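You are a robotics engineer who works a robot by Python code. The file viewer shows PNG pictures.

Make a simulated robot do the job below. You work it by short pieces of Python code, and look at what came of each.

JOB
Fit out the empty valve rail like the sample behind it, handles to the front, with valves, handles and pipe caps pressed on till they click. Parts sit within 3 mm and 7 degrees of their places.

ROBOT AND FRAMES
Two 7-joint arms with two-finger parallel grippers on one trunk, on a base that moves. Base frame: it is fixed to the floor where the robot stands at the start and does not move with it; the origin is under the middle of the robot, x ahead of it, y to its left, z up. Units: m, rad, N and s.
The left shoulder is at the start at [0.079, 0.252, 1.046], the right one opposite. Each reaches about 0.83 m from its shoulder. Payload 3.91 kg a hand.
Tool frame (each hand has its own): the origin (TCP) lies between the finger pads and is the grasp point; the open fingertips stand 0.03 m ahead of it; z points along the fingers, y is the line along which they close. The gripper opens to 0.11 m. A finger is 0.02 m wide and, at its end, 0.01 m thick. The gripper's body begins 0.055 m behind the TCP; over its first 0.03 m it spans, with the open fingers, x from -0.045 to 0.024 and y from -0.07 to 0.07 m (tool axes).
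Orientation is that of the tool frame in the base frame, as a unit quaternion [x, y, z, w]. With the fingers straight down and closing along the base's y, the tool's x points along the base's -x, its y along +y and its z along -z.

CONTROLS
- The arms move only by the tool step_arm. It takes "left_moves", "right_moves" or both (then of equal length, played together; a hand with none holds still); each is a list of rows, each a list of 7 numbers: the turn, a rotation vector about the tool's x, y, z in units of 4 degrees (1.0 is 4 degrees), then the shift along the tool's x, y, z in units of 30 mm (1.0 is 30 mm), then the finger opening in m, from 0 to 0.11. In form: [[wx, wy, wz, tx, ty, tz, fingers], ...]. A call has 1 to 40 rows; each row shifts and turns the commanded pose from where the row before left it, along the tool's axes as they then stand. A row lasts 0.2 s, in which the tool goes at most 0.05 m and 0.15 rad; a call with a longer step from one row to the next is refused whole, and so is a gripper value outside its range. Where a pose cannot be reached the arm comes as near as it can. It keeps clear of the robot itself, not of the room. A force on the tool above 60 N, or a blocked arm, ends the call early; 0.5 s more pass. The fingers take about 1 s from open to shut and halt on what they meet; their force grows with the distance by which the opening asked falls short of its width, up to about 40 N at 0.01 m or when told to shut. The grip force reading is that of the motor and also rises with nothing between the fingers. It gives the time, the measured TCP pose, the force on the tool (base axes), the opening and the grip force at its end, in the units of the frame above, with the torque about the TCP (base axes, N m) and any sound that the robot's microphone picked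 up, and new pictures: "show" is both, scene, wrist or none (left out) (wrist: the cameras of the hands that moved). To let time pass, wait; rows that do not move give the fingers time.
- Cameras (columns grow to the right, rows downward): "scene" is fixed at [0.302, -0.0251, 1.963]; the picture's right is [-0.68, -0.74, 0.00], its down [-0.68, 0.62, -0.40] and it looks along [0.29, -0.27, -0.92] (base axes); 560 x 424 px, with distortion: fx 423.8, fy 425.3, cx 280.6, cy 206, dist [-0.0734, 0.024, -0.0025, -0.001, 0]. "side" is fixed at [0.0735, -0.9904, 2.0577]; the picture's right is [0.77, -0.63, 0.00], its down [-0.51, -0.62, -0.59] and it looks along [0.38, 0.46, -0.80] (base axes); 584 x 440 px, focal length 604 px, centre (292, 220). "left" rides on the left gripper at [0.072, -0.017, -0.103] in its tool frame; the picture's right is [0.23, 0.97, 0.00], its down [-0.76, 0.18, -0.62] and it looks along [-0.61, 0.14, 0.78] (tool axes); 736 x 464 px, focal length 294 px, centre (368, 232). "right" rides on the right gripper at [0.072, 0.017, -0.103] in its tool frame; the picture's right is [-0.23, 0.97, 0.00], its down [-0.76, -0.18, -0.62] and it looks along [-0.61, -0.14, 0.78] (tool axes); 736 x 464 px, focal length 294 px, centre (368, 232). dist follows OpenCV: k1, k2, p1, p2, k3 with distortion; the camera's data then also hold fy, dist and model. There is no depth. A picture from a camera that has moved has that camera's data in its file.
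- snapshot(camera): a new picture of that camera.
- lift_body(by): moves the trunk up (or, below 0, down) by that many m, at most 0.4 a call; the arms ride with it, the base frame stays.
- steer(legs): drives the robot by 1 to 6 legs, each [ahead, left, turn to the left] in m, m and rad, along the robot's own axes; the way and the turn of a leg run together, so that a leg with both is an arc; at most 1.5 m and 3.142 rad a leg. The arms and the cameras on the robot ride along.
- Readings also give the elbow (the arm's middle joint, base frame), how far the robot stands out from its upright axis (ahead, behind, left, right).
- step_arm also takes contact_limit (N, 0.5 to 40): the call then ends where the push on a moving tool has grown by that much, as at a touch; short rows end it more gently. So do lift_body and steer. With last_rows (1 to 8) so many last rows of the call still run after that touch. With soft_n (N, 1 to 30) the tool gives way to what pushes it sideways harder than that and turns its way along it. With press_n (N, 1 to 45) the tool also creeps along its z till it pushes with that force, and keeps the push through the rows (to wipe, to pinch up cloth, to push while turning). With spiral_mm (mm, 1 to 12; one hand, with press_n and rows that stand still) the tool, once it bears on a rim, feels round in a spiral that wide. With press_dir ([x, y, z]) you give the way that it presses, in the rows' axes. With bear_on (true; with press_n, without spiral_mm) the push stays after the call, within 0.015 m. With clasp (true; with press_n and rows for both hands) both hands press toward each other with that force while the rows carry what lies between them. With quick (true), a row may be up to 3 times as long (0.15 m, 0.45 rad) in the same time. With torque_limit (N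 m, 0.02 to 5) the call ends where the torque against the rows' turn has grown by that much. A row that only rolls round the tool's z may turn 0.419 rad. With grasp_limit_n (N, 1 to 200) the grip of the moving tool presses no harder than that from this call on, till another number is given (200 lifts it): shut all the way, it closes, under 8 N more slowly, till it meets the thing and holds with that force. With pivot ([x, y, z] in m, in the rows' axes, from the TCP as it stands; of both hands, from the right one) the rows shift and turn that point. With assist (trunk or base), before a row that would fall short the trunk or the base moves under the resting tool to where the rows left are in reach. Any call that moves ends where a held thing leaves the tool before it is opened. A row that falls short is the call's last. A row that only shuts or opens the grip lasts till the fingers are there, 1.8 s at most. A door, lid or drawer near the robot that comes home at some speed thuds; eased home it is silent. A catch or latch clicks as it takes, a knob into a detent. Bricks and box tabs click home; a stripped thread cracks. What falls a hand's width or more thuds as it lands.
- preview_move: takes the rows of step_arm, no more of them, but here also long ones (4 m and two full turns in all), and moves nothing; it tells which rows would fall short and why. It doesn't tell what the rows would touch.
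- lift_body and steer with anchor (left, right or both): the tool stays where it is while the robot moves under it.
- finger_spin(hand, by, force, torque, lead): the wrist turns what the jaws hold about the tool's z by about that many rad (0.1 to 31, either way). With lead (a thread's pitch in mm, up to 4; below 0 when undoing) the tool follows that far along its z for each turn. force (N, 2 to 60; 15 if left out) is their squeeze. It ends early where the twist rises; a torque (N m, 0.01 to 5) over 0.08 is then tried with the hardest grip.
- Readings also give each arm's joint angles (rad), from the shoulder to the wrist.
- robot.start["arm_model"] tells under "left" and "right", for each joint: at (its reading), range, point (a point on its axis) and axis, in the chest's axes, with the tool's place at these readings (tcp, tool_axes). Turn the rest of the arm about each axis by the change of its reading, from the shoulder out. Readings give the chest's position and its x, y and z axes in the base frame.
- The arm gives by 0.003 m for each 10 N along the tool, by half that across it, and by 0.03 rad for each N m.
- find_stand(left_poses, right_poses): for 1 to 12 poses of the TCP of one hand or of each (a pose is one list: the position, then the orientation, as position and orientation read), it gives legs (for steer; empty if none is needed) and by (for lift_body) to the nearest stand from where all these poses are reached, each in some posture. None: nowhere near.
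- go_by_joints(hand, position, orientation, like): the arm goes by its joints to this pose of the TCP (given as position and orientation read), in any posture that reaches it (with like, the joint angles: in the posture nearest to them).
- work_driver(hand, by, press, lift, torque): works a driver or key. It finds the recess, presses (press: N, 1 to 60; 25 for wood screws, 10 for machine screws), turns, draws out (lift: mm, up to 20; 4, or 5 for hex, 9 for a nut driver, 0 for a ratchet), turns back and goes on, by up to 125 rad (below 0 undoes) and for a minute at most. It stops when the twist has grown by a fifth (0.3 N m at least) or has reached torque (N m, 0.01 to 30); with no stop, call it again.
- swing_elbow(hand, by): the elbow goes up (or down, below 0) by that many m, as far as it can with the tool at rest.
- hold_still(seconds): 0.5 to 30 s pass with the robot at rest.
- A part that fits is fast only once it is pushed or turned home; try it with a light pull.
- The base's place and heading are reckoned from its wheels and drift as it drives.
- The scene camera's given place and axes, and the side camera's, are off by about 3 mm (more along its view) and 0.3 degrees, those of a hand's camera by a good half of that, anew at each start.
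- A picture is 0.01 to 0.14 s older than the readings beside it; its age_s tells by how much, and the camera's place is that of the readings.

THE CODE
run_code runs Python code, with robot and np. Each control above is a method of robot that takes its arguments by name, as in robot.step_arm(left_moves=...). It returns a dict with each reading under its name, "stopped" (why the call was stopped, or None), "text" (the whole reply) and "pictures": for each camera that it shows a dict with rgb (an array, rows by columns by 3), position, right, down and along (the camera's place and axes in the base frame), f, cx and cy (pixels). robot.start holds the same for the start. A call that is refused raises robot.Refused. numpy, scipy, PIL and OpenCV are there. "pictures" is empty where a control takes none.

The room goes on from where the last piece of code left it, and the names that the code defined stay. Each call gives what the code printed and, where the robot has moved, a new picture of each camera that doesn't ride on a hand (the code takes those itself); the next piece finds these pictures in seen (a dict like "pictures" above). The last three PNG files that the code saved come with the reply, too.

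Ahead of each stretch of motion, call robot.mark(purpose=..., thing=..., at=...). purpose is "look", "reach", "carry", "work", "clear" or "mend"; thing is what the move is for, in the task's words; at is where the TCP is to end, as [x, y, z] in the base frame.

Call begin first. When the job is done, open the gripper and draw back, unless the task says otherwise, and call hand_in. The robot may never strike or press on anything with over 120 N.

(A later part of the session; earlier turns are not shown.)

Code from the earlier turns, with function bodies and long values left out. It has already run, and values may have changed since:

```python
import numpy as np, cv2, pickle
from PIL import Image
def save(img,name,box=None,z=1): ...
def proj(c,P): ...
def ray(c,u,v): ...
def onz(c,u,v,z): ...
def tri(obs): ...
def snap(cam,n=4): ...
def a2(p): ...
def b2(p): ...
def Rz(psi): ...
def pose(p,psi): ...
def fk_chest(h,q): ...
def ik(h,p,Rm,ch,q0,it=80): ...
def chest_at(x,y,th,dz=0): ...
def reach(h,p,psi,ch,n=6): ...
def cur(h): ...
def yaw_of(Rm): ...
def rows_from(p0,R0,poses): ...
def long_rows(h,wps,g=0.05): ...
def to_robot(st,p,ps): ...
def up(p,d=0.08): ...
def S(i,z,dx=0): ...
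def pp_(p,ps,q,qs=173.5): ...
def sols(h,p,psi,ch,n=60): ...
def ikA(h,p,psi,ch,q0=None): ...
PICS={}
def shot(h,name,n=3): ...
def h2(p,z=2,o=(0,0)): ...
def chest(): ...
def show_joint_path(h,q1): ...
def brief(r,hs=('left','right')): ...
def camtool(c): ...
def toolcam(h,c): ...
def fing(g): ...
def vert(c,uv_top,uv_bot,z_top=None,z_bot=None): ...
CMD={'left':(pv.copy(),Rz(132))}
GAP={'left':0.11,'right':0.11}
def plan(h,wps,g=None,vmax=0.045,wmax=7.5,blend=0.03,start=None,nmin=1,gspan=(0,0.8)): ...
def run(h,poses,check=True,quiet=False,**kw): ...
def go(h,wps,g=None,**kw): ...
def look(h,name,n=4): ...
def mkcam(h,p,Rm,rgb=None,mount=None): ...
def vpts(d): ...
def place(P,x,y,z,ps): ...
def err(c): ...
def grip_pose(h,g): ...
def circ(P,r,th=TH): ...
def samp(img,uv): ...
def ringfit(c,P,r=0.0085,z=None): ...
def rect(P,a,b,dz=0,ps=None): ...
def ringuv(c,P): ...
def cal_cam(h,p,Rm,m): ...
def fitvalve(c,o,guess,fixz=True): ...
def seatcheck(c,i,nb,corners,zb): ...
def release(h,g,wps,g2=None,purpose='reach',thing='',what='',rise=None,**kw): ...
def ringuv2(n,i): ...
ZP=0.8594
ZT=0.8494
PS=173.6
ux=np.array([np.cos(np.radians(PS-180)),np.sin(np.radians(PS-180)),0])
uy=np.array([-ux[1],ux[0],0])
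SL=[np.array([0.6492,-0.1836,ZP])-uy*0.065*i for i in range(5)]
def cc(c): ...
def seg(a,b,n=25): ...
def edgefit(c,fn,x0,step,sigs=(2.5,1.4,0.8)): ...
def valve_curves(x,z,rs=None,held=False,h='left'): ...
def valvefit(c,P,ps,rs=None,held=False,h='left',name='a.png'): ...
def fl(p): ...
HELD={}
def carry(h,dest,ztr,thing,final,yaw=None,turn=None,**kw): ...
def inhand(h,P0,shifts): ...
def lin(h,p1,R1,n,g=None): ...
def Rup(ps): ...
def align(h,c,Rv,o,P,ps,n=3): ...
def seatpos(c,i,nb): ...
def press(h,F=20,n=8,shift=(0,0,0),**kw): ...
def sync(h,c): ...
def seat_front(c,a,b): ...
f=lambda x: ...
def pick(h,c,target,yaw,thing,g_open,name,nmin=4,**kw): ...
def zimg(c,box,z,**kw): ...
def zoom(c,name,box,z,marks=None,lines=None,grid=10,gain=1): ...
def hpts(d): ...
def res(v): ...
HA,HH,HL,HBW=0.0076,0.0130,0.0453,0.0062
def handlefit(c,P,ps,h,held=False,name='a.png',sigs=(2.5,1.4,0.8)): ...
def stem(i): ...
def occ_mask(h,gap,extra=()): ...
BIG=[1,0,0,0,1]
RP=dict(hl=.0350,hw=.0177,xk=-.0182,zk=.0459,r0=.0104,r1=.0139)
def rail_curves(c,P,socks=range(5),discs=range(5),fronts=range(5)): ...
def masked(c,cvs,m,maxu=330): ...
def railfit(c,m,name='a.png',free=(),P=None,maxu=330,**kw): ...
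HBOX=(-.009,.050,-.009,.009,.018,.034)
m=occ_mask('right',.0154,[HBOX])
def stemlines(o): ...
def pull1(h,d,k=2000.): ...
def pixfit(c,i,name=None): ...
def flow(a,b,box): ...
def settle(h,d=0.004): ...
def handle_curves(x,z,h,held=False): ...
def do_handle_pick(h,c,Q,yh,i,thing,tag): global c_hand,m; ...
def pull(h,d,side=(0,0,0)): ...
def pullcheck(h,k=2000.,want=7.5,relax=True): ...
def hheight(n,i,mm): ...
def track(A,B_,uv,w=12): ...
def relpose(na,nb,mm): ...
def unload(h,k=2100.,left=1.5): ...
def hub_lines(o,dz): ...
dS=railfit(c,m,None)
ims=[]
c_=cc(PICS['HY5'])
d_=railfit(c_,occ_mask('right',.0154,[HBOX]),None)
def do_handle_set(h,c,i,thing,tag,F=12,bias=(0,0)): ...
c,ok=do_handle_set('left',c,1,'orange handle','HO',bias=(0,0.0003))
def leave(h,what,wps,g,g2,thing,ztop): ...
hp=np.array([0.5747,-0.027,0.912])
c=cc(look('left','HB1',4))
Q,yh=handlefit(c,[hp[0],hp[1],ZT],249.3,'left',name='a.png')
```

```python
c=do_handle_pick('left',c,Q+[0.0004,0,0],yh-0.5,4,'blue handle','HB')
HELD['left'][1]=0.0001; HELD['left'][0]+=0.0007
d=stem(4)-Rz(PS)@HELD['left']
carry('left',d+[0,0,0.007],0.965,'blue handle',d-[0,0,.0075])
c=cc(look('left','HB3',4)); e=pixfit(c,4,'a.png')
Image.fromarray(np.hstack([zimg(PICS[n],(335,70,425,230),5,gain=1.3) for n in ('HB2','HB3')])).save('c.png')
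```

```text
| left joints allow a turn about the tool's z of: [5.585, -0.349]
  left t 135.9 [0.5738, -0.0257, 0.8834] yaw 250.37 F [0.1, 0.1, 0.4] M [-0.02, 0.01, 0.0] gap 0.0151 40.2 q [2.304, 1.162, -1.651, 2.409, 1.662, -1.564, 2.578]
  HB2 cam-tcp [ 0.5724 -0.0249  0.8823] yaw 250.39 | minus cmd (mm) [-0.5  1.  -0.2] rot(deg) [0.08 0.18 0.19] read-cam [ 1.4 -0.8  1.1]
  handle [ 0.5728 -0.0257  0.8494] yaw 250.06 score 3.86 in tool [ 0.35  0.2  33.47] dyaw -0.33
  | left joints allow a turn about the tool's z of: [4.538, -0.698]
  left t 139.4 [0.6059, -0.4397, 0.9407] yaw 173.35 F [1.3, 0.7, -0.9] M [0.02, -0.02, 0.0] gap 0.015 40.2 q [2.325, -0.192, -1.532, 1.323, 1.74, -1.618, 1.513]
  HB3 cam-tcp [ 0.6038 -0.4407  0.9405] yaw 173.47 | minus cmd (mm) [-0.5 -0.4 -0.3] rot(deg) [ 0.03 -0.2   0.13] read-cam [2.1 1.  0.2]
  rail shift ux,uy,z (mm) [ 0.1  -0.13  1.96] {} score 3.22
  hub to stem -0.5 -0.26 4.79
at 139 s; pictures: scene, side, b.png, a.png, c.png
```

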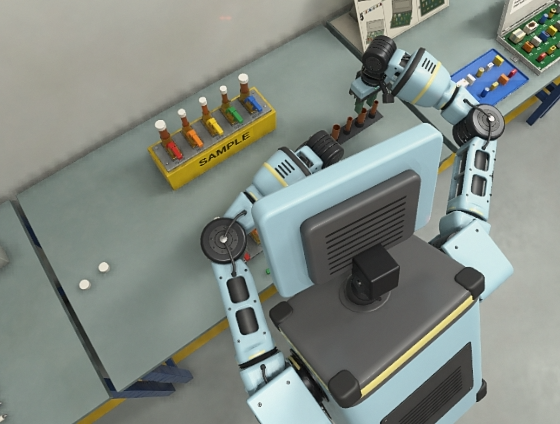

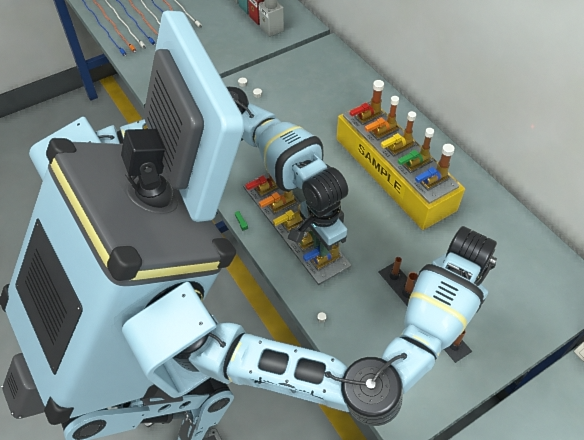

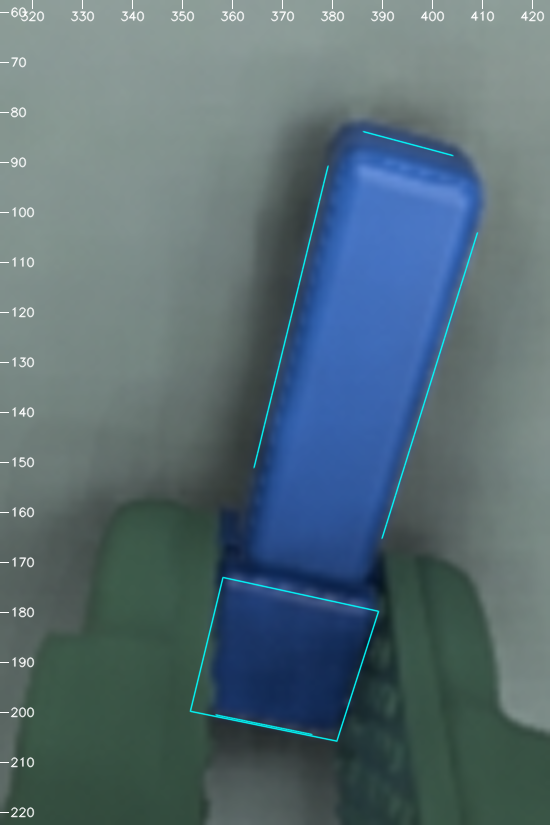

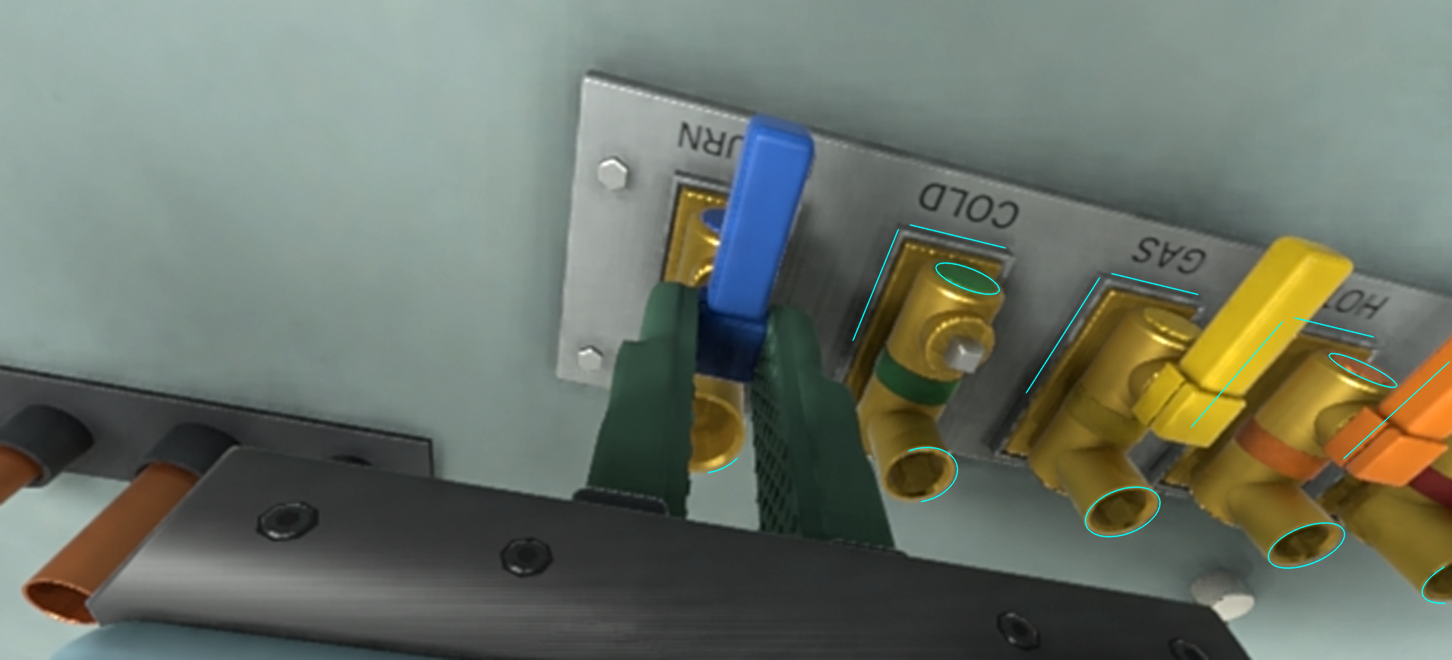

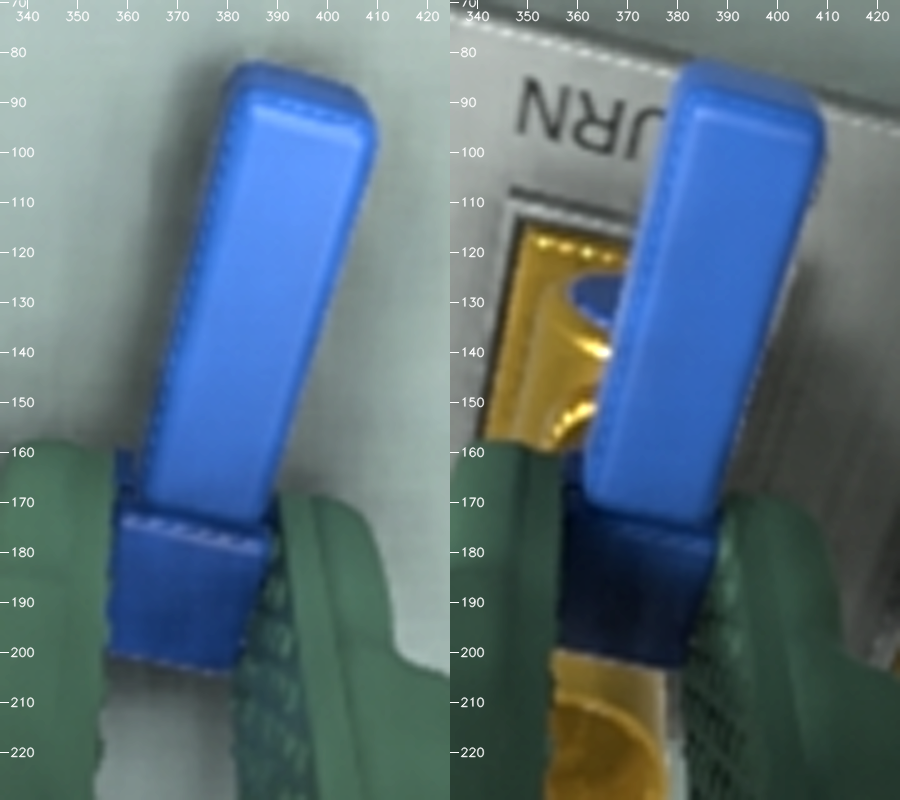

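```python
c,ok=do_handle_set('left',c,4,'blue handle','HB',bias=(0,0.0003)); print(ok); zoom(c,'a.png',(315,55,445,230),5,gain=1.2)
```

```text
rail shift ux,uy,z (mm) [ 0.1  -0.13  1.96] {} score 3.22
  hub to stem -0.5 -0.26 4.79
  | left joints allow a turn about the tool's z of: [4.538, -0.873]
  left t 140.0 [0.6037, -0.4392, 0.9399] yaw 174.04 F [-0.2, 0.1, -0.5] M [0.01, -0.01, -0.04] gap 0.015 39.5 q [2.323, -0.188, -1.534, 1.33, 1.738, -1.614, 1.525]
  HB4 cam-tcp [ 0.6023 -0.4389  0.9402] yaw 173.99 | minus cmd (mm) [-1.6  1.3  1.6] rot(deg) [-0.03 -0.16 -0.15] read-cam [ 1.4 -0.3 -0.3]
  rail shift ux,uy,z (mm) [-1.29  0.54  2.98] {} score 3.32
  hub to stem 0.12 -0.54 3.2
  | left joints allow a turn about the tool's z of: [4.538, -1.396] / heard: snap, pop
  left t 141.8 [0.6038, -0.4394, 0.9275] yaw 174.04 F [0.2, 0.1, 9.5] M [-0.08, -0.02, -0.06] gap 0.015 39.9 q [2.3, -0.187, -1.545, 1.337, 1.719, -1.599, 1.529]
  HB5 cam-tcp [ 0.6022 -0.4387  0.928 ] yaw 174.03 | minus cmd (mm) [ -1.7   1.7 -10.6] rot(deg) [ 0.14 -0.26 -0.19] read-cam [ 1.6 -0.7 -0.5]
  rail shift ux,uy,z (mm) [ 3.34  1.06 -1.78] {} score 3.16
  hub to stem 4.66 0.04 -4.36
False
at 142 s; pictures: scene, side, a.png
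```

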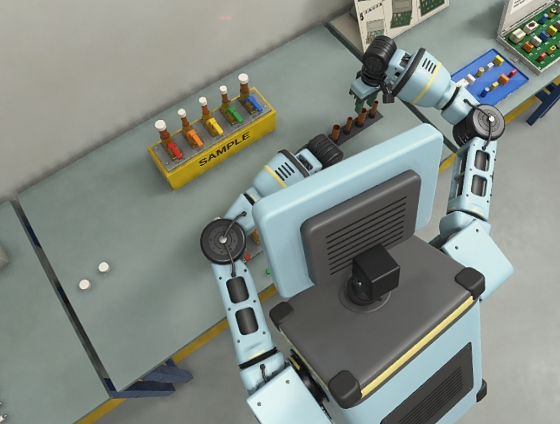

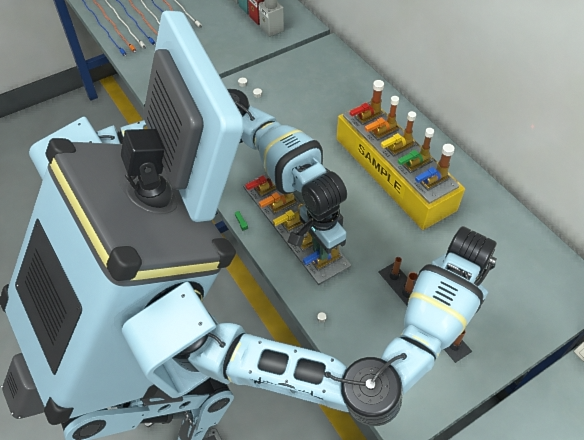

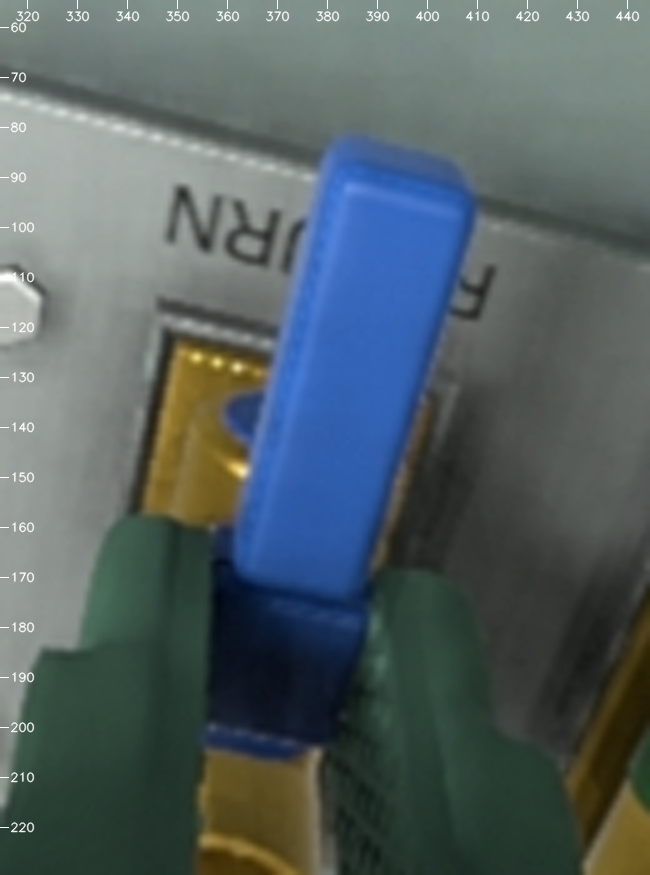

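```python
hp=np.array([0.5285,-0.2395,0.912])
r=leave('left','blue handle',[([hp[0],hp[1],0.96],76.6),(hp,76.6)],0.034,0.038,'green handle',0.98)
c=cc(look('left','HG1',4)); Q,yh=handlefit(c,[hp[0],hp[1],ZT],76.6,'left',name='a.png'); save(c['rgb'],'c.png',None,2)
```

```text
| left joints allow a turn about the tool's z of: [3.142, -3.142]
  left t 146.8 [0.5302, -0.2383, 0.9111] yaw 76.51 F [-0.4, 0.5, 1.2] M [-0.01, 0.04, -0.01] gap 0.0372 0.1 q [2.18, 0.375, -1.401, 2.213, 1.703, -1.698, 0.148]
  HG1 cam-tcp [ 0.5309 -0.2407  0.9119] yaw 76.57 | minus cmd (mm) [ 2.4 -1.2 -0.1] rot(deg) [0.19 0.02 0.03] read-cam [-0.7  2.4 -0.8]
  handle [ 0.5283 -0.2403  0.8494] yaw 75.52 score 4.37 in tool [-1.36 -1.81 62.11] dyaw -1.04
at 147 s; pictures: scene, side, a.png, c.png
```

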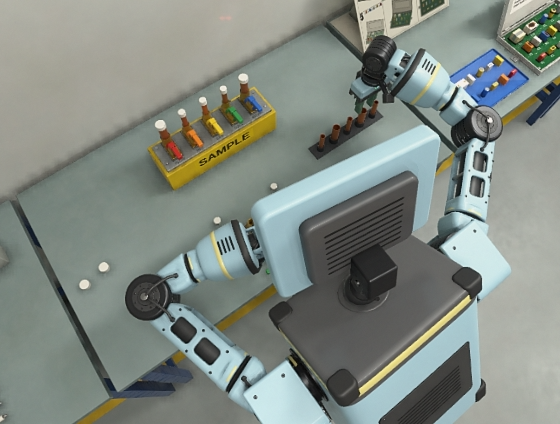

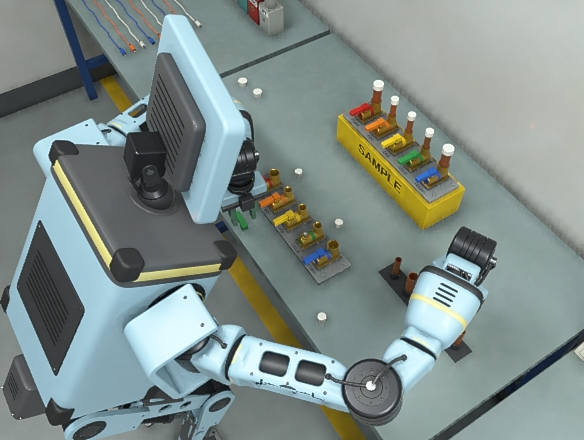

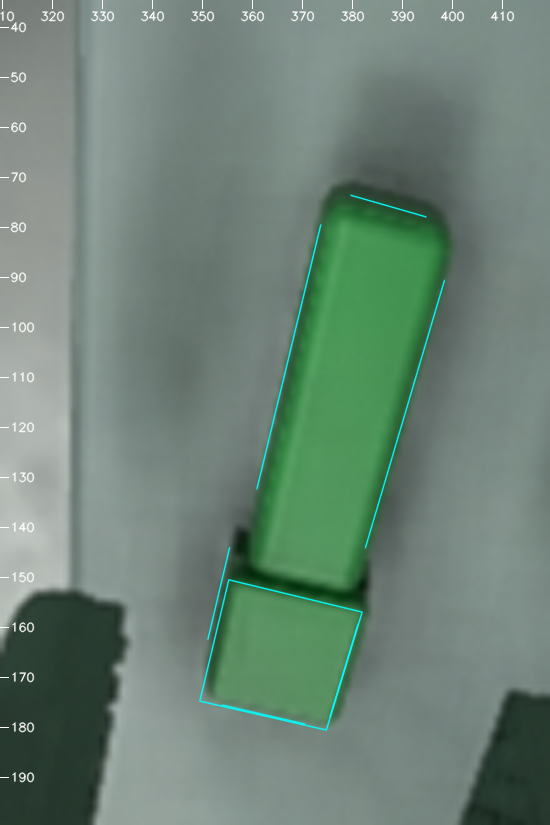

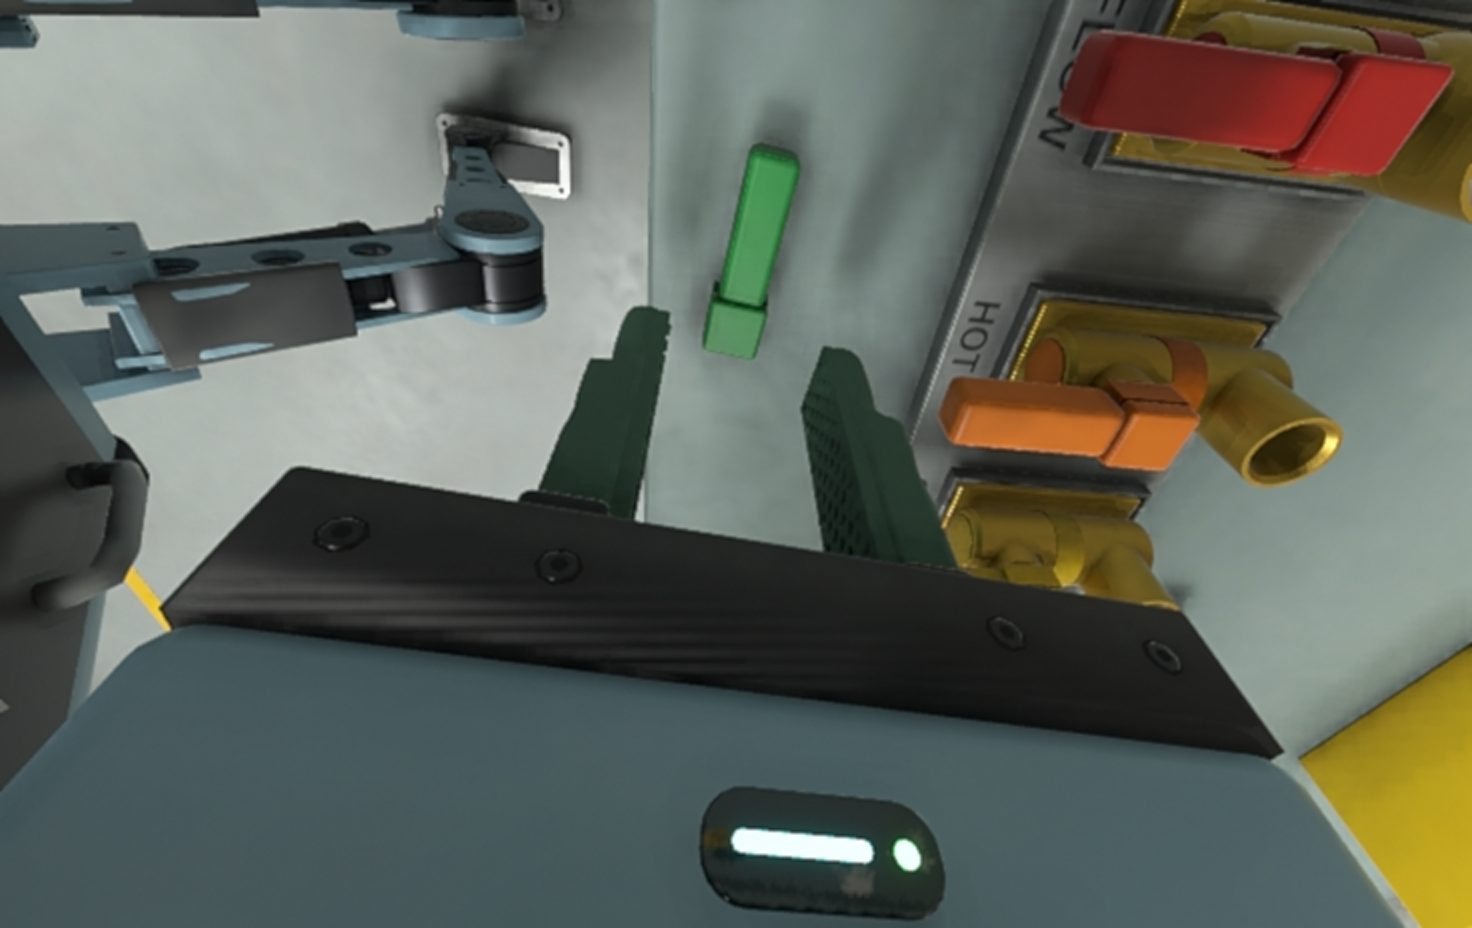

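```python
FITTED={'handle':{0,1,2,4},'pipe':set(),'cap':set()}
def world_mask(c):
    mm=np.zeros((464,736),np.uint8)
    def hull(P):
        if (((P-c['position'])@c['along'])<0.01).any(): return
        cv2.fillConvexPoly(mm,cv2.convexHull(np.round(proj(c,P)).astype(np.int32)),1)
    for i in FITTED['handle']: hull(place([(x,y,z) for x in(.009,.063) for y in(-.008,.008) for z in(.033,.047)],*SL[i],PS))
    for i in FITTED['pipe']: hull(place(np.r_[circ((-.018,0,.046),.011 if BIG[i] else .0075),circ((-.018,0,.095),.014 if BIG[i] else .011)],*SL[i],PS))
    return cv2.dilate(mm,np.ones((5,5),np.uint8))
def valve_mask(c,j):
    mm=np.zeros((464,736),np.uint8)
    for P in (place([(x,y,z) for x in(-.03,.03) for y in(-.012,.012) for z in(.01,.029)],*SL[j],PS),place(np.r_[circ((-.018,0,.02),.013),circ((-.018,0,.046),.013)],*SL[j],PS),place(circ((.017,0,.041),.009),*SL[j],PS)):
        if (((P-c['position'])@c['along'])>0.01).all(): cv2.fillConvexPoly(mm,cv2.convexHull(np.round(proj(c,P)).astype(np.int32)),1)
    return mm
def railfit(c,m,name='a.png',maxu=345):
    mw=m|world_mask(c); mv=mw.copy()
    for j in range(5): mv|=valve_mask(c,j)
    cvs=[]
    for group,mm in ((rail_curves(c,RP,socks=[],discs=[]),mv),(rail_curves(c,RP,fronts=[]),mw)):
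        cvs+=[k[r] for k,rs in zip(group,masked(c,group,mm,maxu)) for r in rs]
    best=None
    for z0 in (0.0,0.0015):
        x,sc_=edgefit(c,lambda x:[k+x for k in cvs],[0,0,z0],[.0006]*3,(1.6,1.1,.7))
        sc2=sc_-0.03*np.sum((x-[0,0,.001])**2)*1e6/4
        if best is None or sc2>best[2]: best=(x,sc_,sc2)
    x,sc_,_=best
    if name: zoom(c,name,(20,10,720,330),2.1,lines=[k+x for k in cvs],grid=0,gain=1.2)
    print('  rail shift ux,uy,z (mm)',(np.array([x@ux,x@uy,x[2]])*1000).round(2),'score %.2f'%sc_); return x
c_=cc(PICS['HB5']); pixfit(c_,4)
c=do_handle_pick('left',c,Q+[0.0003,0.0005,0],yh+0.3,3,'green handle','HG')
HELD['left'][1]=0.0001; HELD['left'][0]+=0.0007
d=stem(3)-Rz(PS)@HELD['left']
carry('left',d+[0,0,0.007],0.965,'green handle',d-[0,0,.0075])
c=cc(look('left','HG3',4)); e=pixfit(c,3,'a.png')
Image.fromarray(np.hstack([zimg(PICS[n],(335,70,425,230),5,gain=1.3) for n in ('HG2','HG3')])).save('c.png')
```

```text
rail shift ux,uy,z (mm) [0.88 2.24 0.71] score 3.50
  hub to stem 2.21 1.22 -6.85
  | left joints allow a turn about the tool's z of: [3.142, -2.793]
  left t 148.3 [0.5277, -0.2408, 0.8815] yaw 76.03 F [0.5, -0.2, -0.4] M [-0.02, 0.01, 0.01] gap 0.0152 39.9 q [2.128, 0.377, -1.454, 2.239, 1.616, -1.667, 0.154]
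  HG2 cam-tcp [ 0.5273 -0.2392  0.882 ] yaw 76.07 | minus cmd (mm) [-1.3  0.6 -0.5] rot(deg) [-0.13 -0.32 -0.22] read-cam [ 0.4 -1.6 -0.5]
  handle [ 0.5284 -0.2398  0.8494] yaw 76.87 score 3.60 in tool [ 0.64  0.79 32.37] dyaw 0.80
  | left joints allow a turn about the tool's z of: [4.538, -1.745]
  left t 152.1 [0.6111, -0.3777, 0.9385] yaw 173.46 F [-0.4, -0.3, 0.2] M [-0.03, 0.01, -0.03] gap 0.0151 40.4 q [2.335, 0.005, -1.534, 1.559, 1.756, -1.613, 1.55]
  HG3 cam-tcp [ 0.6096 -0.3771  0.9389] yaw 173.35 | minus cmd (mm) [-2.2 -1.3 -0.8] rot(deg) [-0.11 -0.07  0.25] read-cam [ 1.5 -0.6 -0.4]
  rail shift ux,uy,z (mm) [ 0.93 -0.24  1.16] score 3.73
  hub to stem 2.21 1.5 4.78
at 152 s; pictures: scene, side, b.png, a.png, c.png
```

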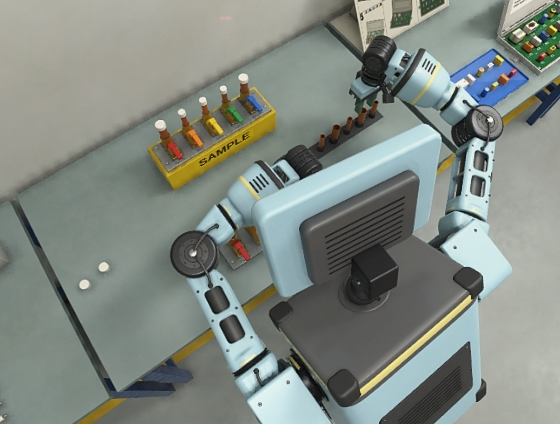

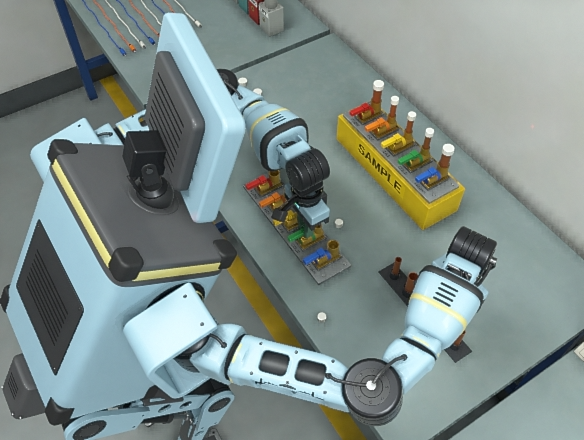

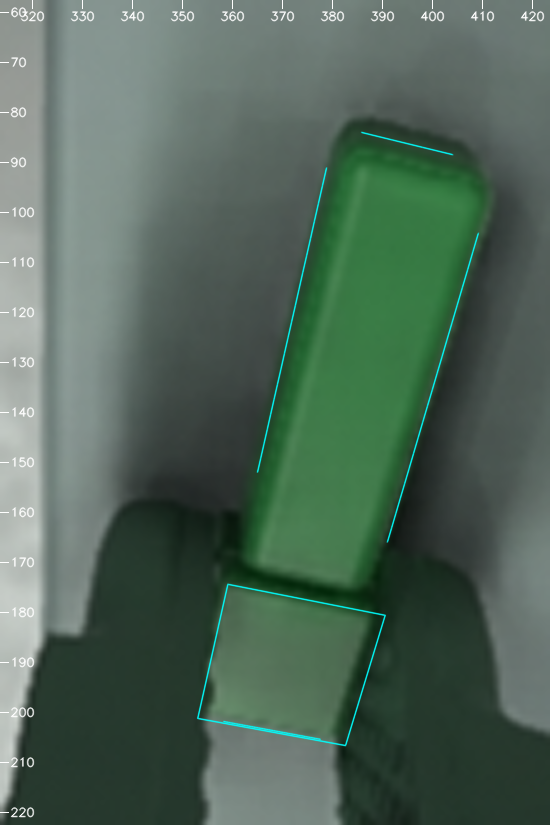

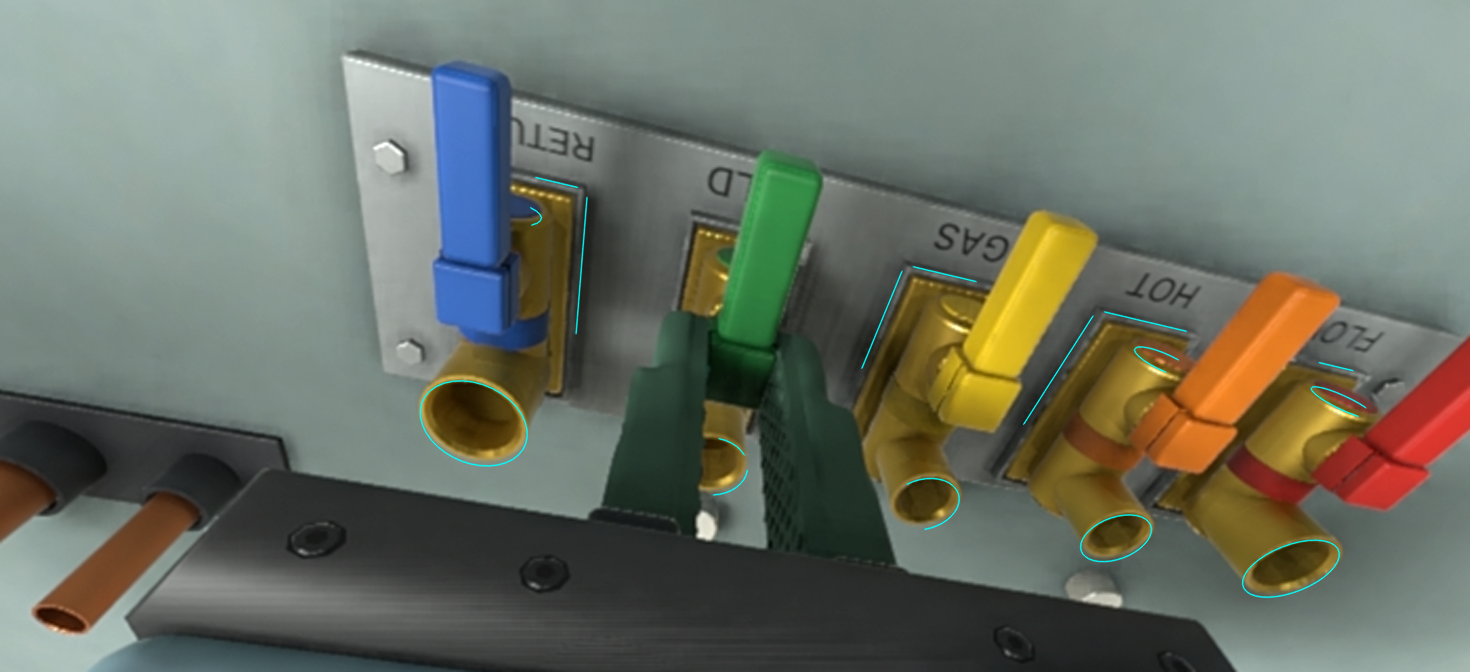

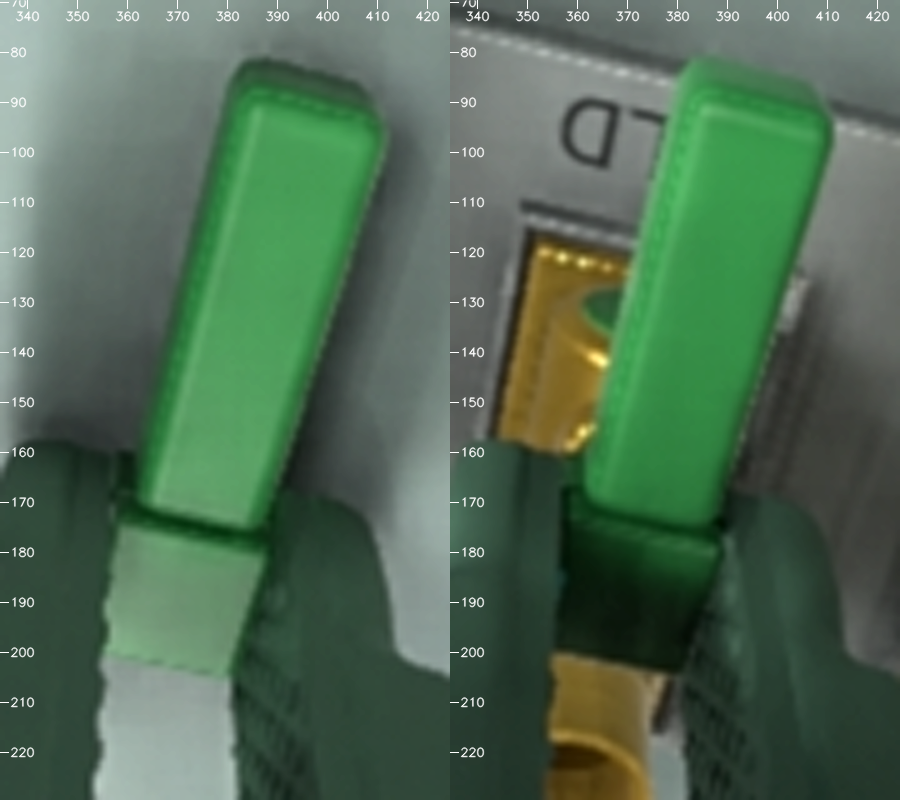

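```python
def corner_off(n,uv):
    c=cc(PICS[n]); P=onz(c,*uv,ZP+0.001); Q=c['p']+c['R']@[0.001,0,0.0335]; return np.array([(P-Q)@ux,(P-Q)@uy])*1000
Image.fromarray(np.hstack([zimg(PICS[n],(338,100,368,130),10,gain=1.3,grid=5) for n in ('HO3','HO5','HB5','HG3')])).save('a.png')
for n,uv in [('HO3',(346,109)),('HO5',(346.6,114)),('HB5',(346.5,114)),('HG3',(349,109.4))]: print(n,corner_off(n,uv).round(2))
```

```text
HO3 [-16.61 -18.23]
HO5 [-17.71 -17.54]
HB5 [-17.44 -17.74]
HG3 [-17.32 -16.38]
at 152 s; pictures: a.png
```

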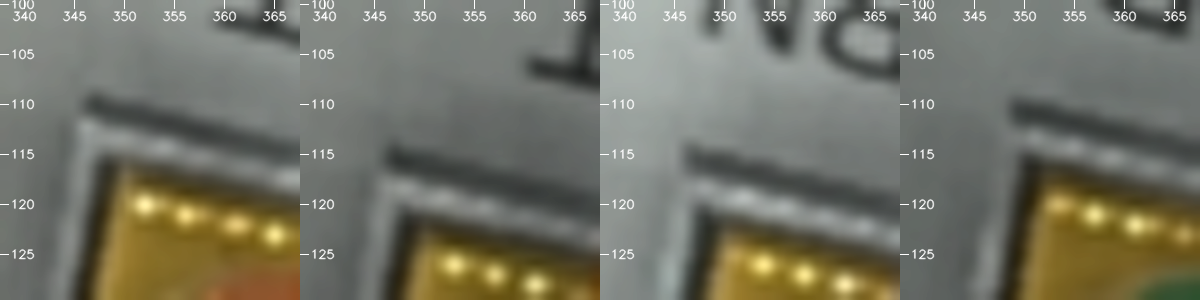

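```python
r=go('left',[(CMD['left'][0]+ux*0.0007+uy*0.0012-[0,0,0.0042],PS+0.2)],nmin=2)
robot.mark(purpose='work',thing='green handle',at=[0.611,-0.376,0.926])
for k in range(7):
    p,Rm=CMD['left']; d=0.004 if k==0 else 0.002
    r=run('left',[(p-[0,0,d/2],Rm,0.0),(p-[0,0,d],Rm,0.0)],check=False,quiet=True)
    print(k,'cmd %.4f'%CMD['left'][0][2],'z',r['left_position'][2],'F',r['left_contact_force'],r.get('heard'))
    if r['left_contact_force'][2]>11: break
c=cc(look('left','HG5',3)); zoom(c,'a.png',(315,55,445,230),5,gain=1.2)
```

```text
| left joints allow a turn about the tool's z of: [4.538, -1.745]
  left t 152.9 [0.6118, -0.3754, 0.9354] yaw 173.70 F [-0.5, 0.4, 0.3] M [0.01, 0.02, -0.02] gap 0.0151 39.5 q [2.328, 0.012, -1.538, 1.567, 1.751, -1.607, 1.559]
0 cmd 0.9316 z 0.9319 F [1.1, -0.3, 1.5] None
1 cmd 0.9296 z 0.9298 F [0.3, -1.5, 0.1] None
2 cmd 0.9276 z 0.9273 F [-0.2, -0.6, 0.3] None
3 cmd 0.9256 z 0.9262 F [-1.7, -2.2, 1.9] snap
4 cmd 0.9236 z 0.926 F [0.3, -0.3, 7.0] pop
5 cmd 0.9216 z 0.926 F [3.1, -1.2, 10.7] None
6 cmd 0.9196 z 0.926 F [1.5, -2.7, 15.6] None
  HG5 cam-tcp [ 0.612  -0.3747  0.9264] yaw 173.81 | minus cmd (mm) [-0.8 -0.1  6.9] rot(deg) [ 0.21 -0.38 -0.01] read-cam [ 0.4 -1.  -0.4]
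at 157 s; pictures: scene, side, a.png
```

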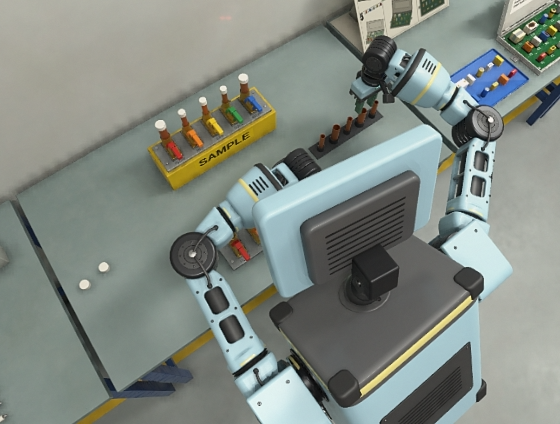

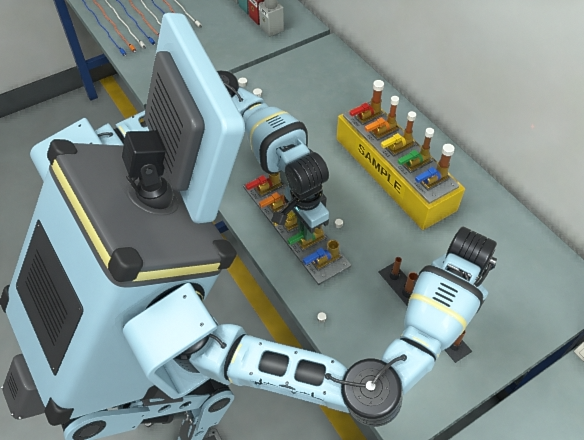

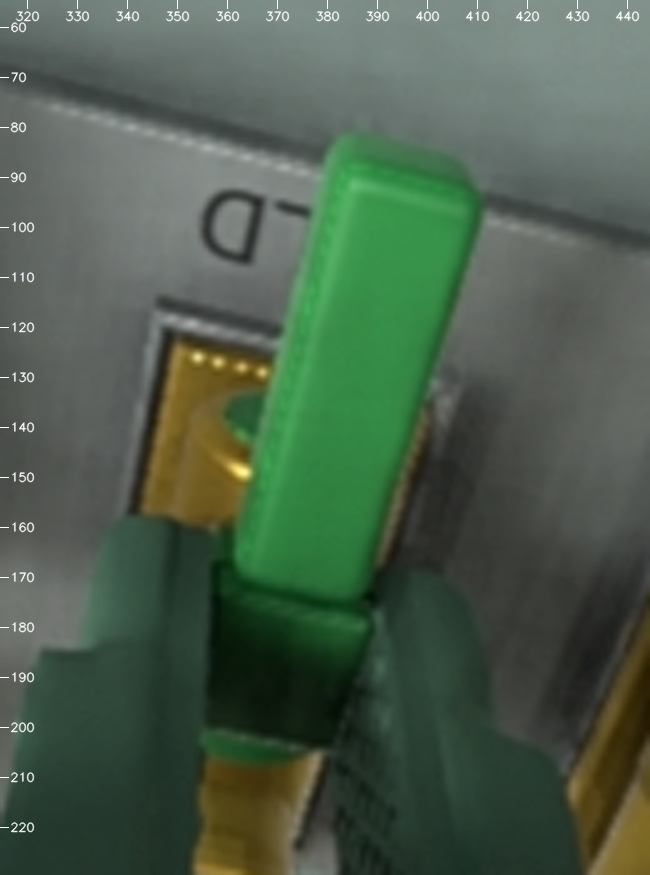

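```python
def stepz(h,d,side=(0,0,0),hold=4):
    p,Rm=CMD[h]; q=p+[0,0,d]+np.array(side); n=2 if abs(d)>0.003 else 1
    r=run(h,[(p+(q-p)*(k+1)/n,Rm,GAP[h]) for k in range(n)]+[(q,Rm,GAP[h])]*hold,check=False,quiet=True)
    print('t',r['t'],'cmd %.4f'%q[2],'z',r[h+'_position'][2],'meanF',r.get(h+'_mean force'),'M',r[h+'_moment'],r.get('heard')); return r
r=stepz('left',0.006,(0.0002,-0.0003,0),5)
c=cc(look('left','HG6',2))
r=stepz('left',(r['left_mean force'][2]+1.4)/2200,hold=5)
c=cc(look('left','HG7',2)); relpose('HG5','HG6',m); relpose('HG6','HG7',m);
```

```text
t 158.4 cmd 0.9256 z 0.9261 meanF [-0.03, -0.09, 2.51] M [-0.01, -0.01, -0.01] None
  HG6 cam-tcp [ 0.6107 -0.3764  0.9266] yaw 173.72 | minus cmd (mm) [-2.3 -1.4  1.1] rot(deg) [-0.08 -0.17  0.08] read-cam [ 1.8  0.5 -0.5]
t 159.7 cmd 0.9273 z 0.9262 meanF [0.03, -0.79, -1.89] M [-0.04, 0.02, 0.0] None
  HG7 cam-tcp [ 0.6106 -0.3761  0.9268] yaw 173.73 | minus cmd (mm) [-2.3 -1.2 -0.5] rot(deg) [-0.09 -0.07  0.07] read-cam [ 1.7  0.5 -0.6]
  rail shift ux,uy,z (mm) [0.05 0.54 1.87] score 3.73
   HG5 -> HG6 24 pts; fingertip point moved ux,uy,z [ 0.08 -0.11 -0.06] rot [0.24 0.12 0.01] rms 0.21
  rail shift ux,uy,z (mm) [-0.27 -0.66  0.97] score 3.77
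   HG6 -> HG7 24 pts; fingertip point moved ux,uy,z [-0.29  0.32  0.29] rot [-0.02  0.06 -0.  ] rms 0.65
at 160 s; pictures: scene, side
```

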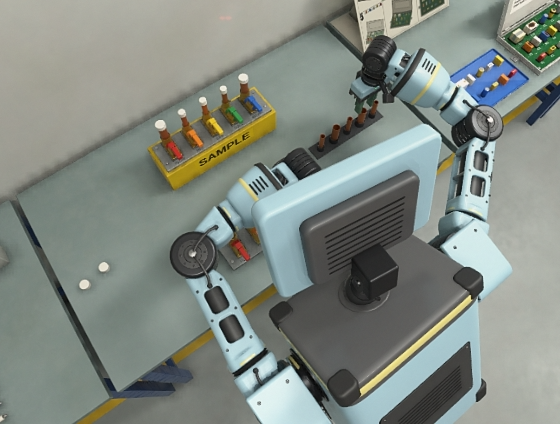

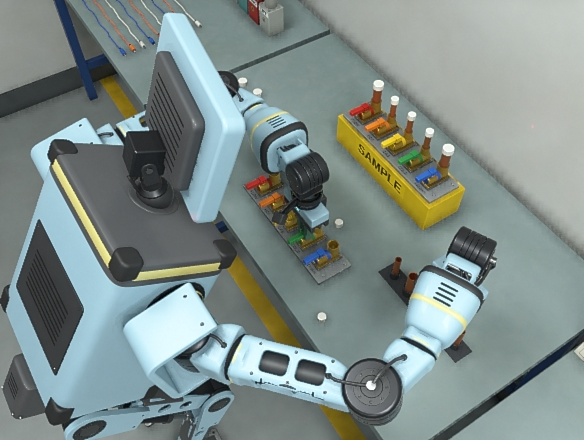

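```python
FITTED['handle']={0,1,2,3,4}
CMD['left']=(np.array([0.6115,-0.3755,0.9273]),CMD['left'][1]); p=CMD['left'][0]
cp=np.array([0.8476,0.1255,0.912])
r=release('left',0.034,[([p[0],p[1],0.98],PS),([0.76,0.0,0.972],PS),([cp[0],cp[1],0.945],PS),(cp,PS)],0.046,thing='large pipe cap',what='green handle')
c=cc(look('left','CA1',4)); save(c['rgb'],'c.png',None,2)
c=cc(look('right','P1b',6)); zoom(c,'a.png',(250,90,490,215),6)
```

```text
| left joints allow a turn about the tool's z of: [3.142, -2.793]
  left t 163.9 [0.8484, 0.1265, 0.9108] yaw 173.69 F [-0.9, 0.5, -0.2] M [-0.01, -0.02, -0.01] gap 0.0462 0.1 q [2.224, 0.864, -1.536, 1.1, 1.571, -1.676, 0.232]
  CA1 cam-tcp [0.8473 0.1262 0.9093] yaw 173.64 | minus cmd (mm) [-0.3  0.7 -2.7] rot(deg) [-0.09 -0.02 -0.04] read-cam [1.1 0.3 1.5]
  P1b cam-tcp [ 0.6984 -0.7286  0.9682] yaw 173.60 | minus cmd (mm) [-0.1 -1.6  2.2] rot(deg) [-0.02  0.02  0.  ] read-cam [ 0.4 -0.  -2.6]
at 164 s; pictures: scene, side, c.png, a.png
```

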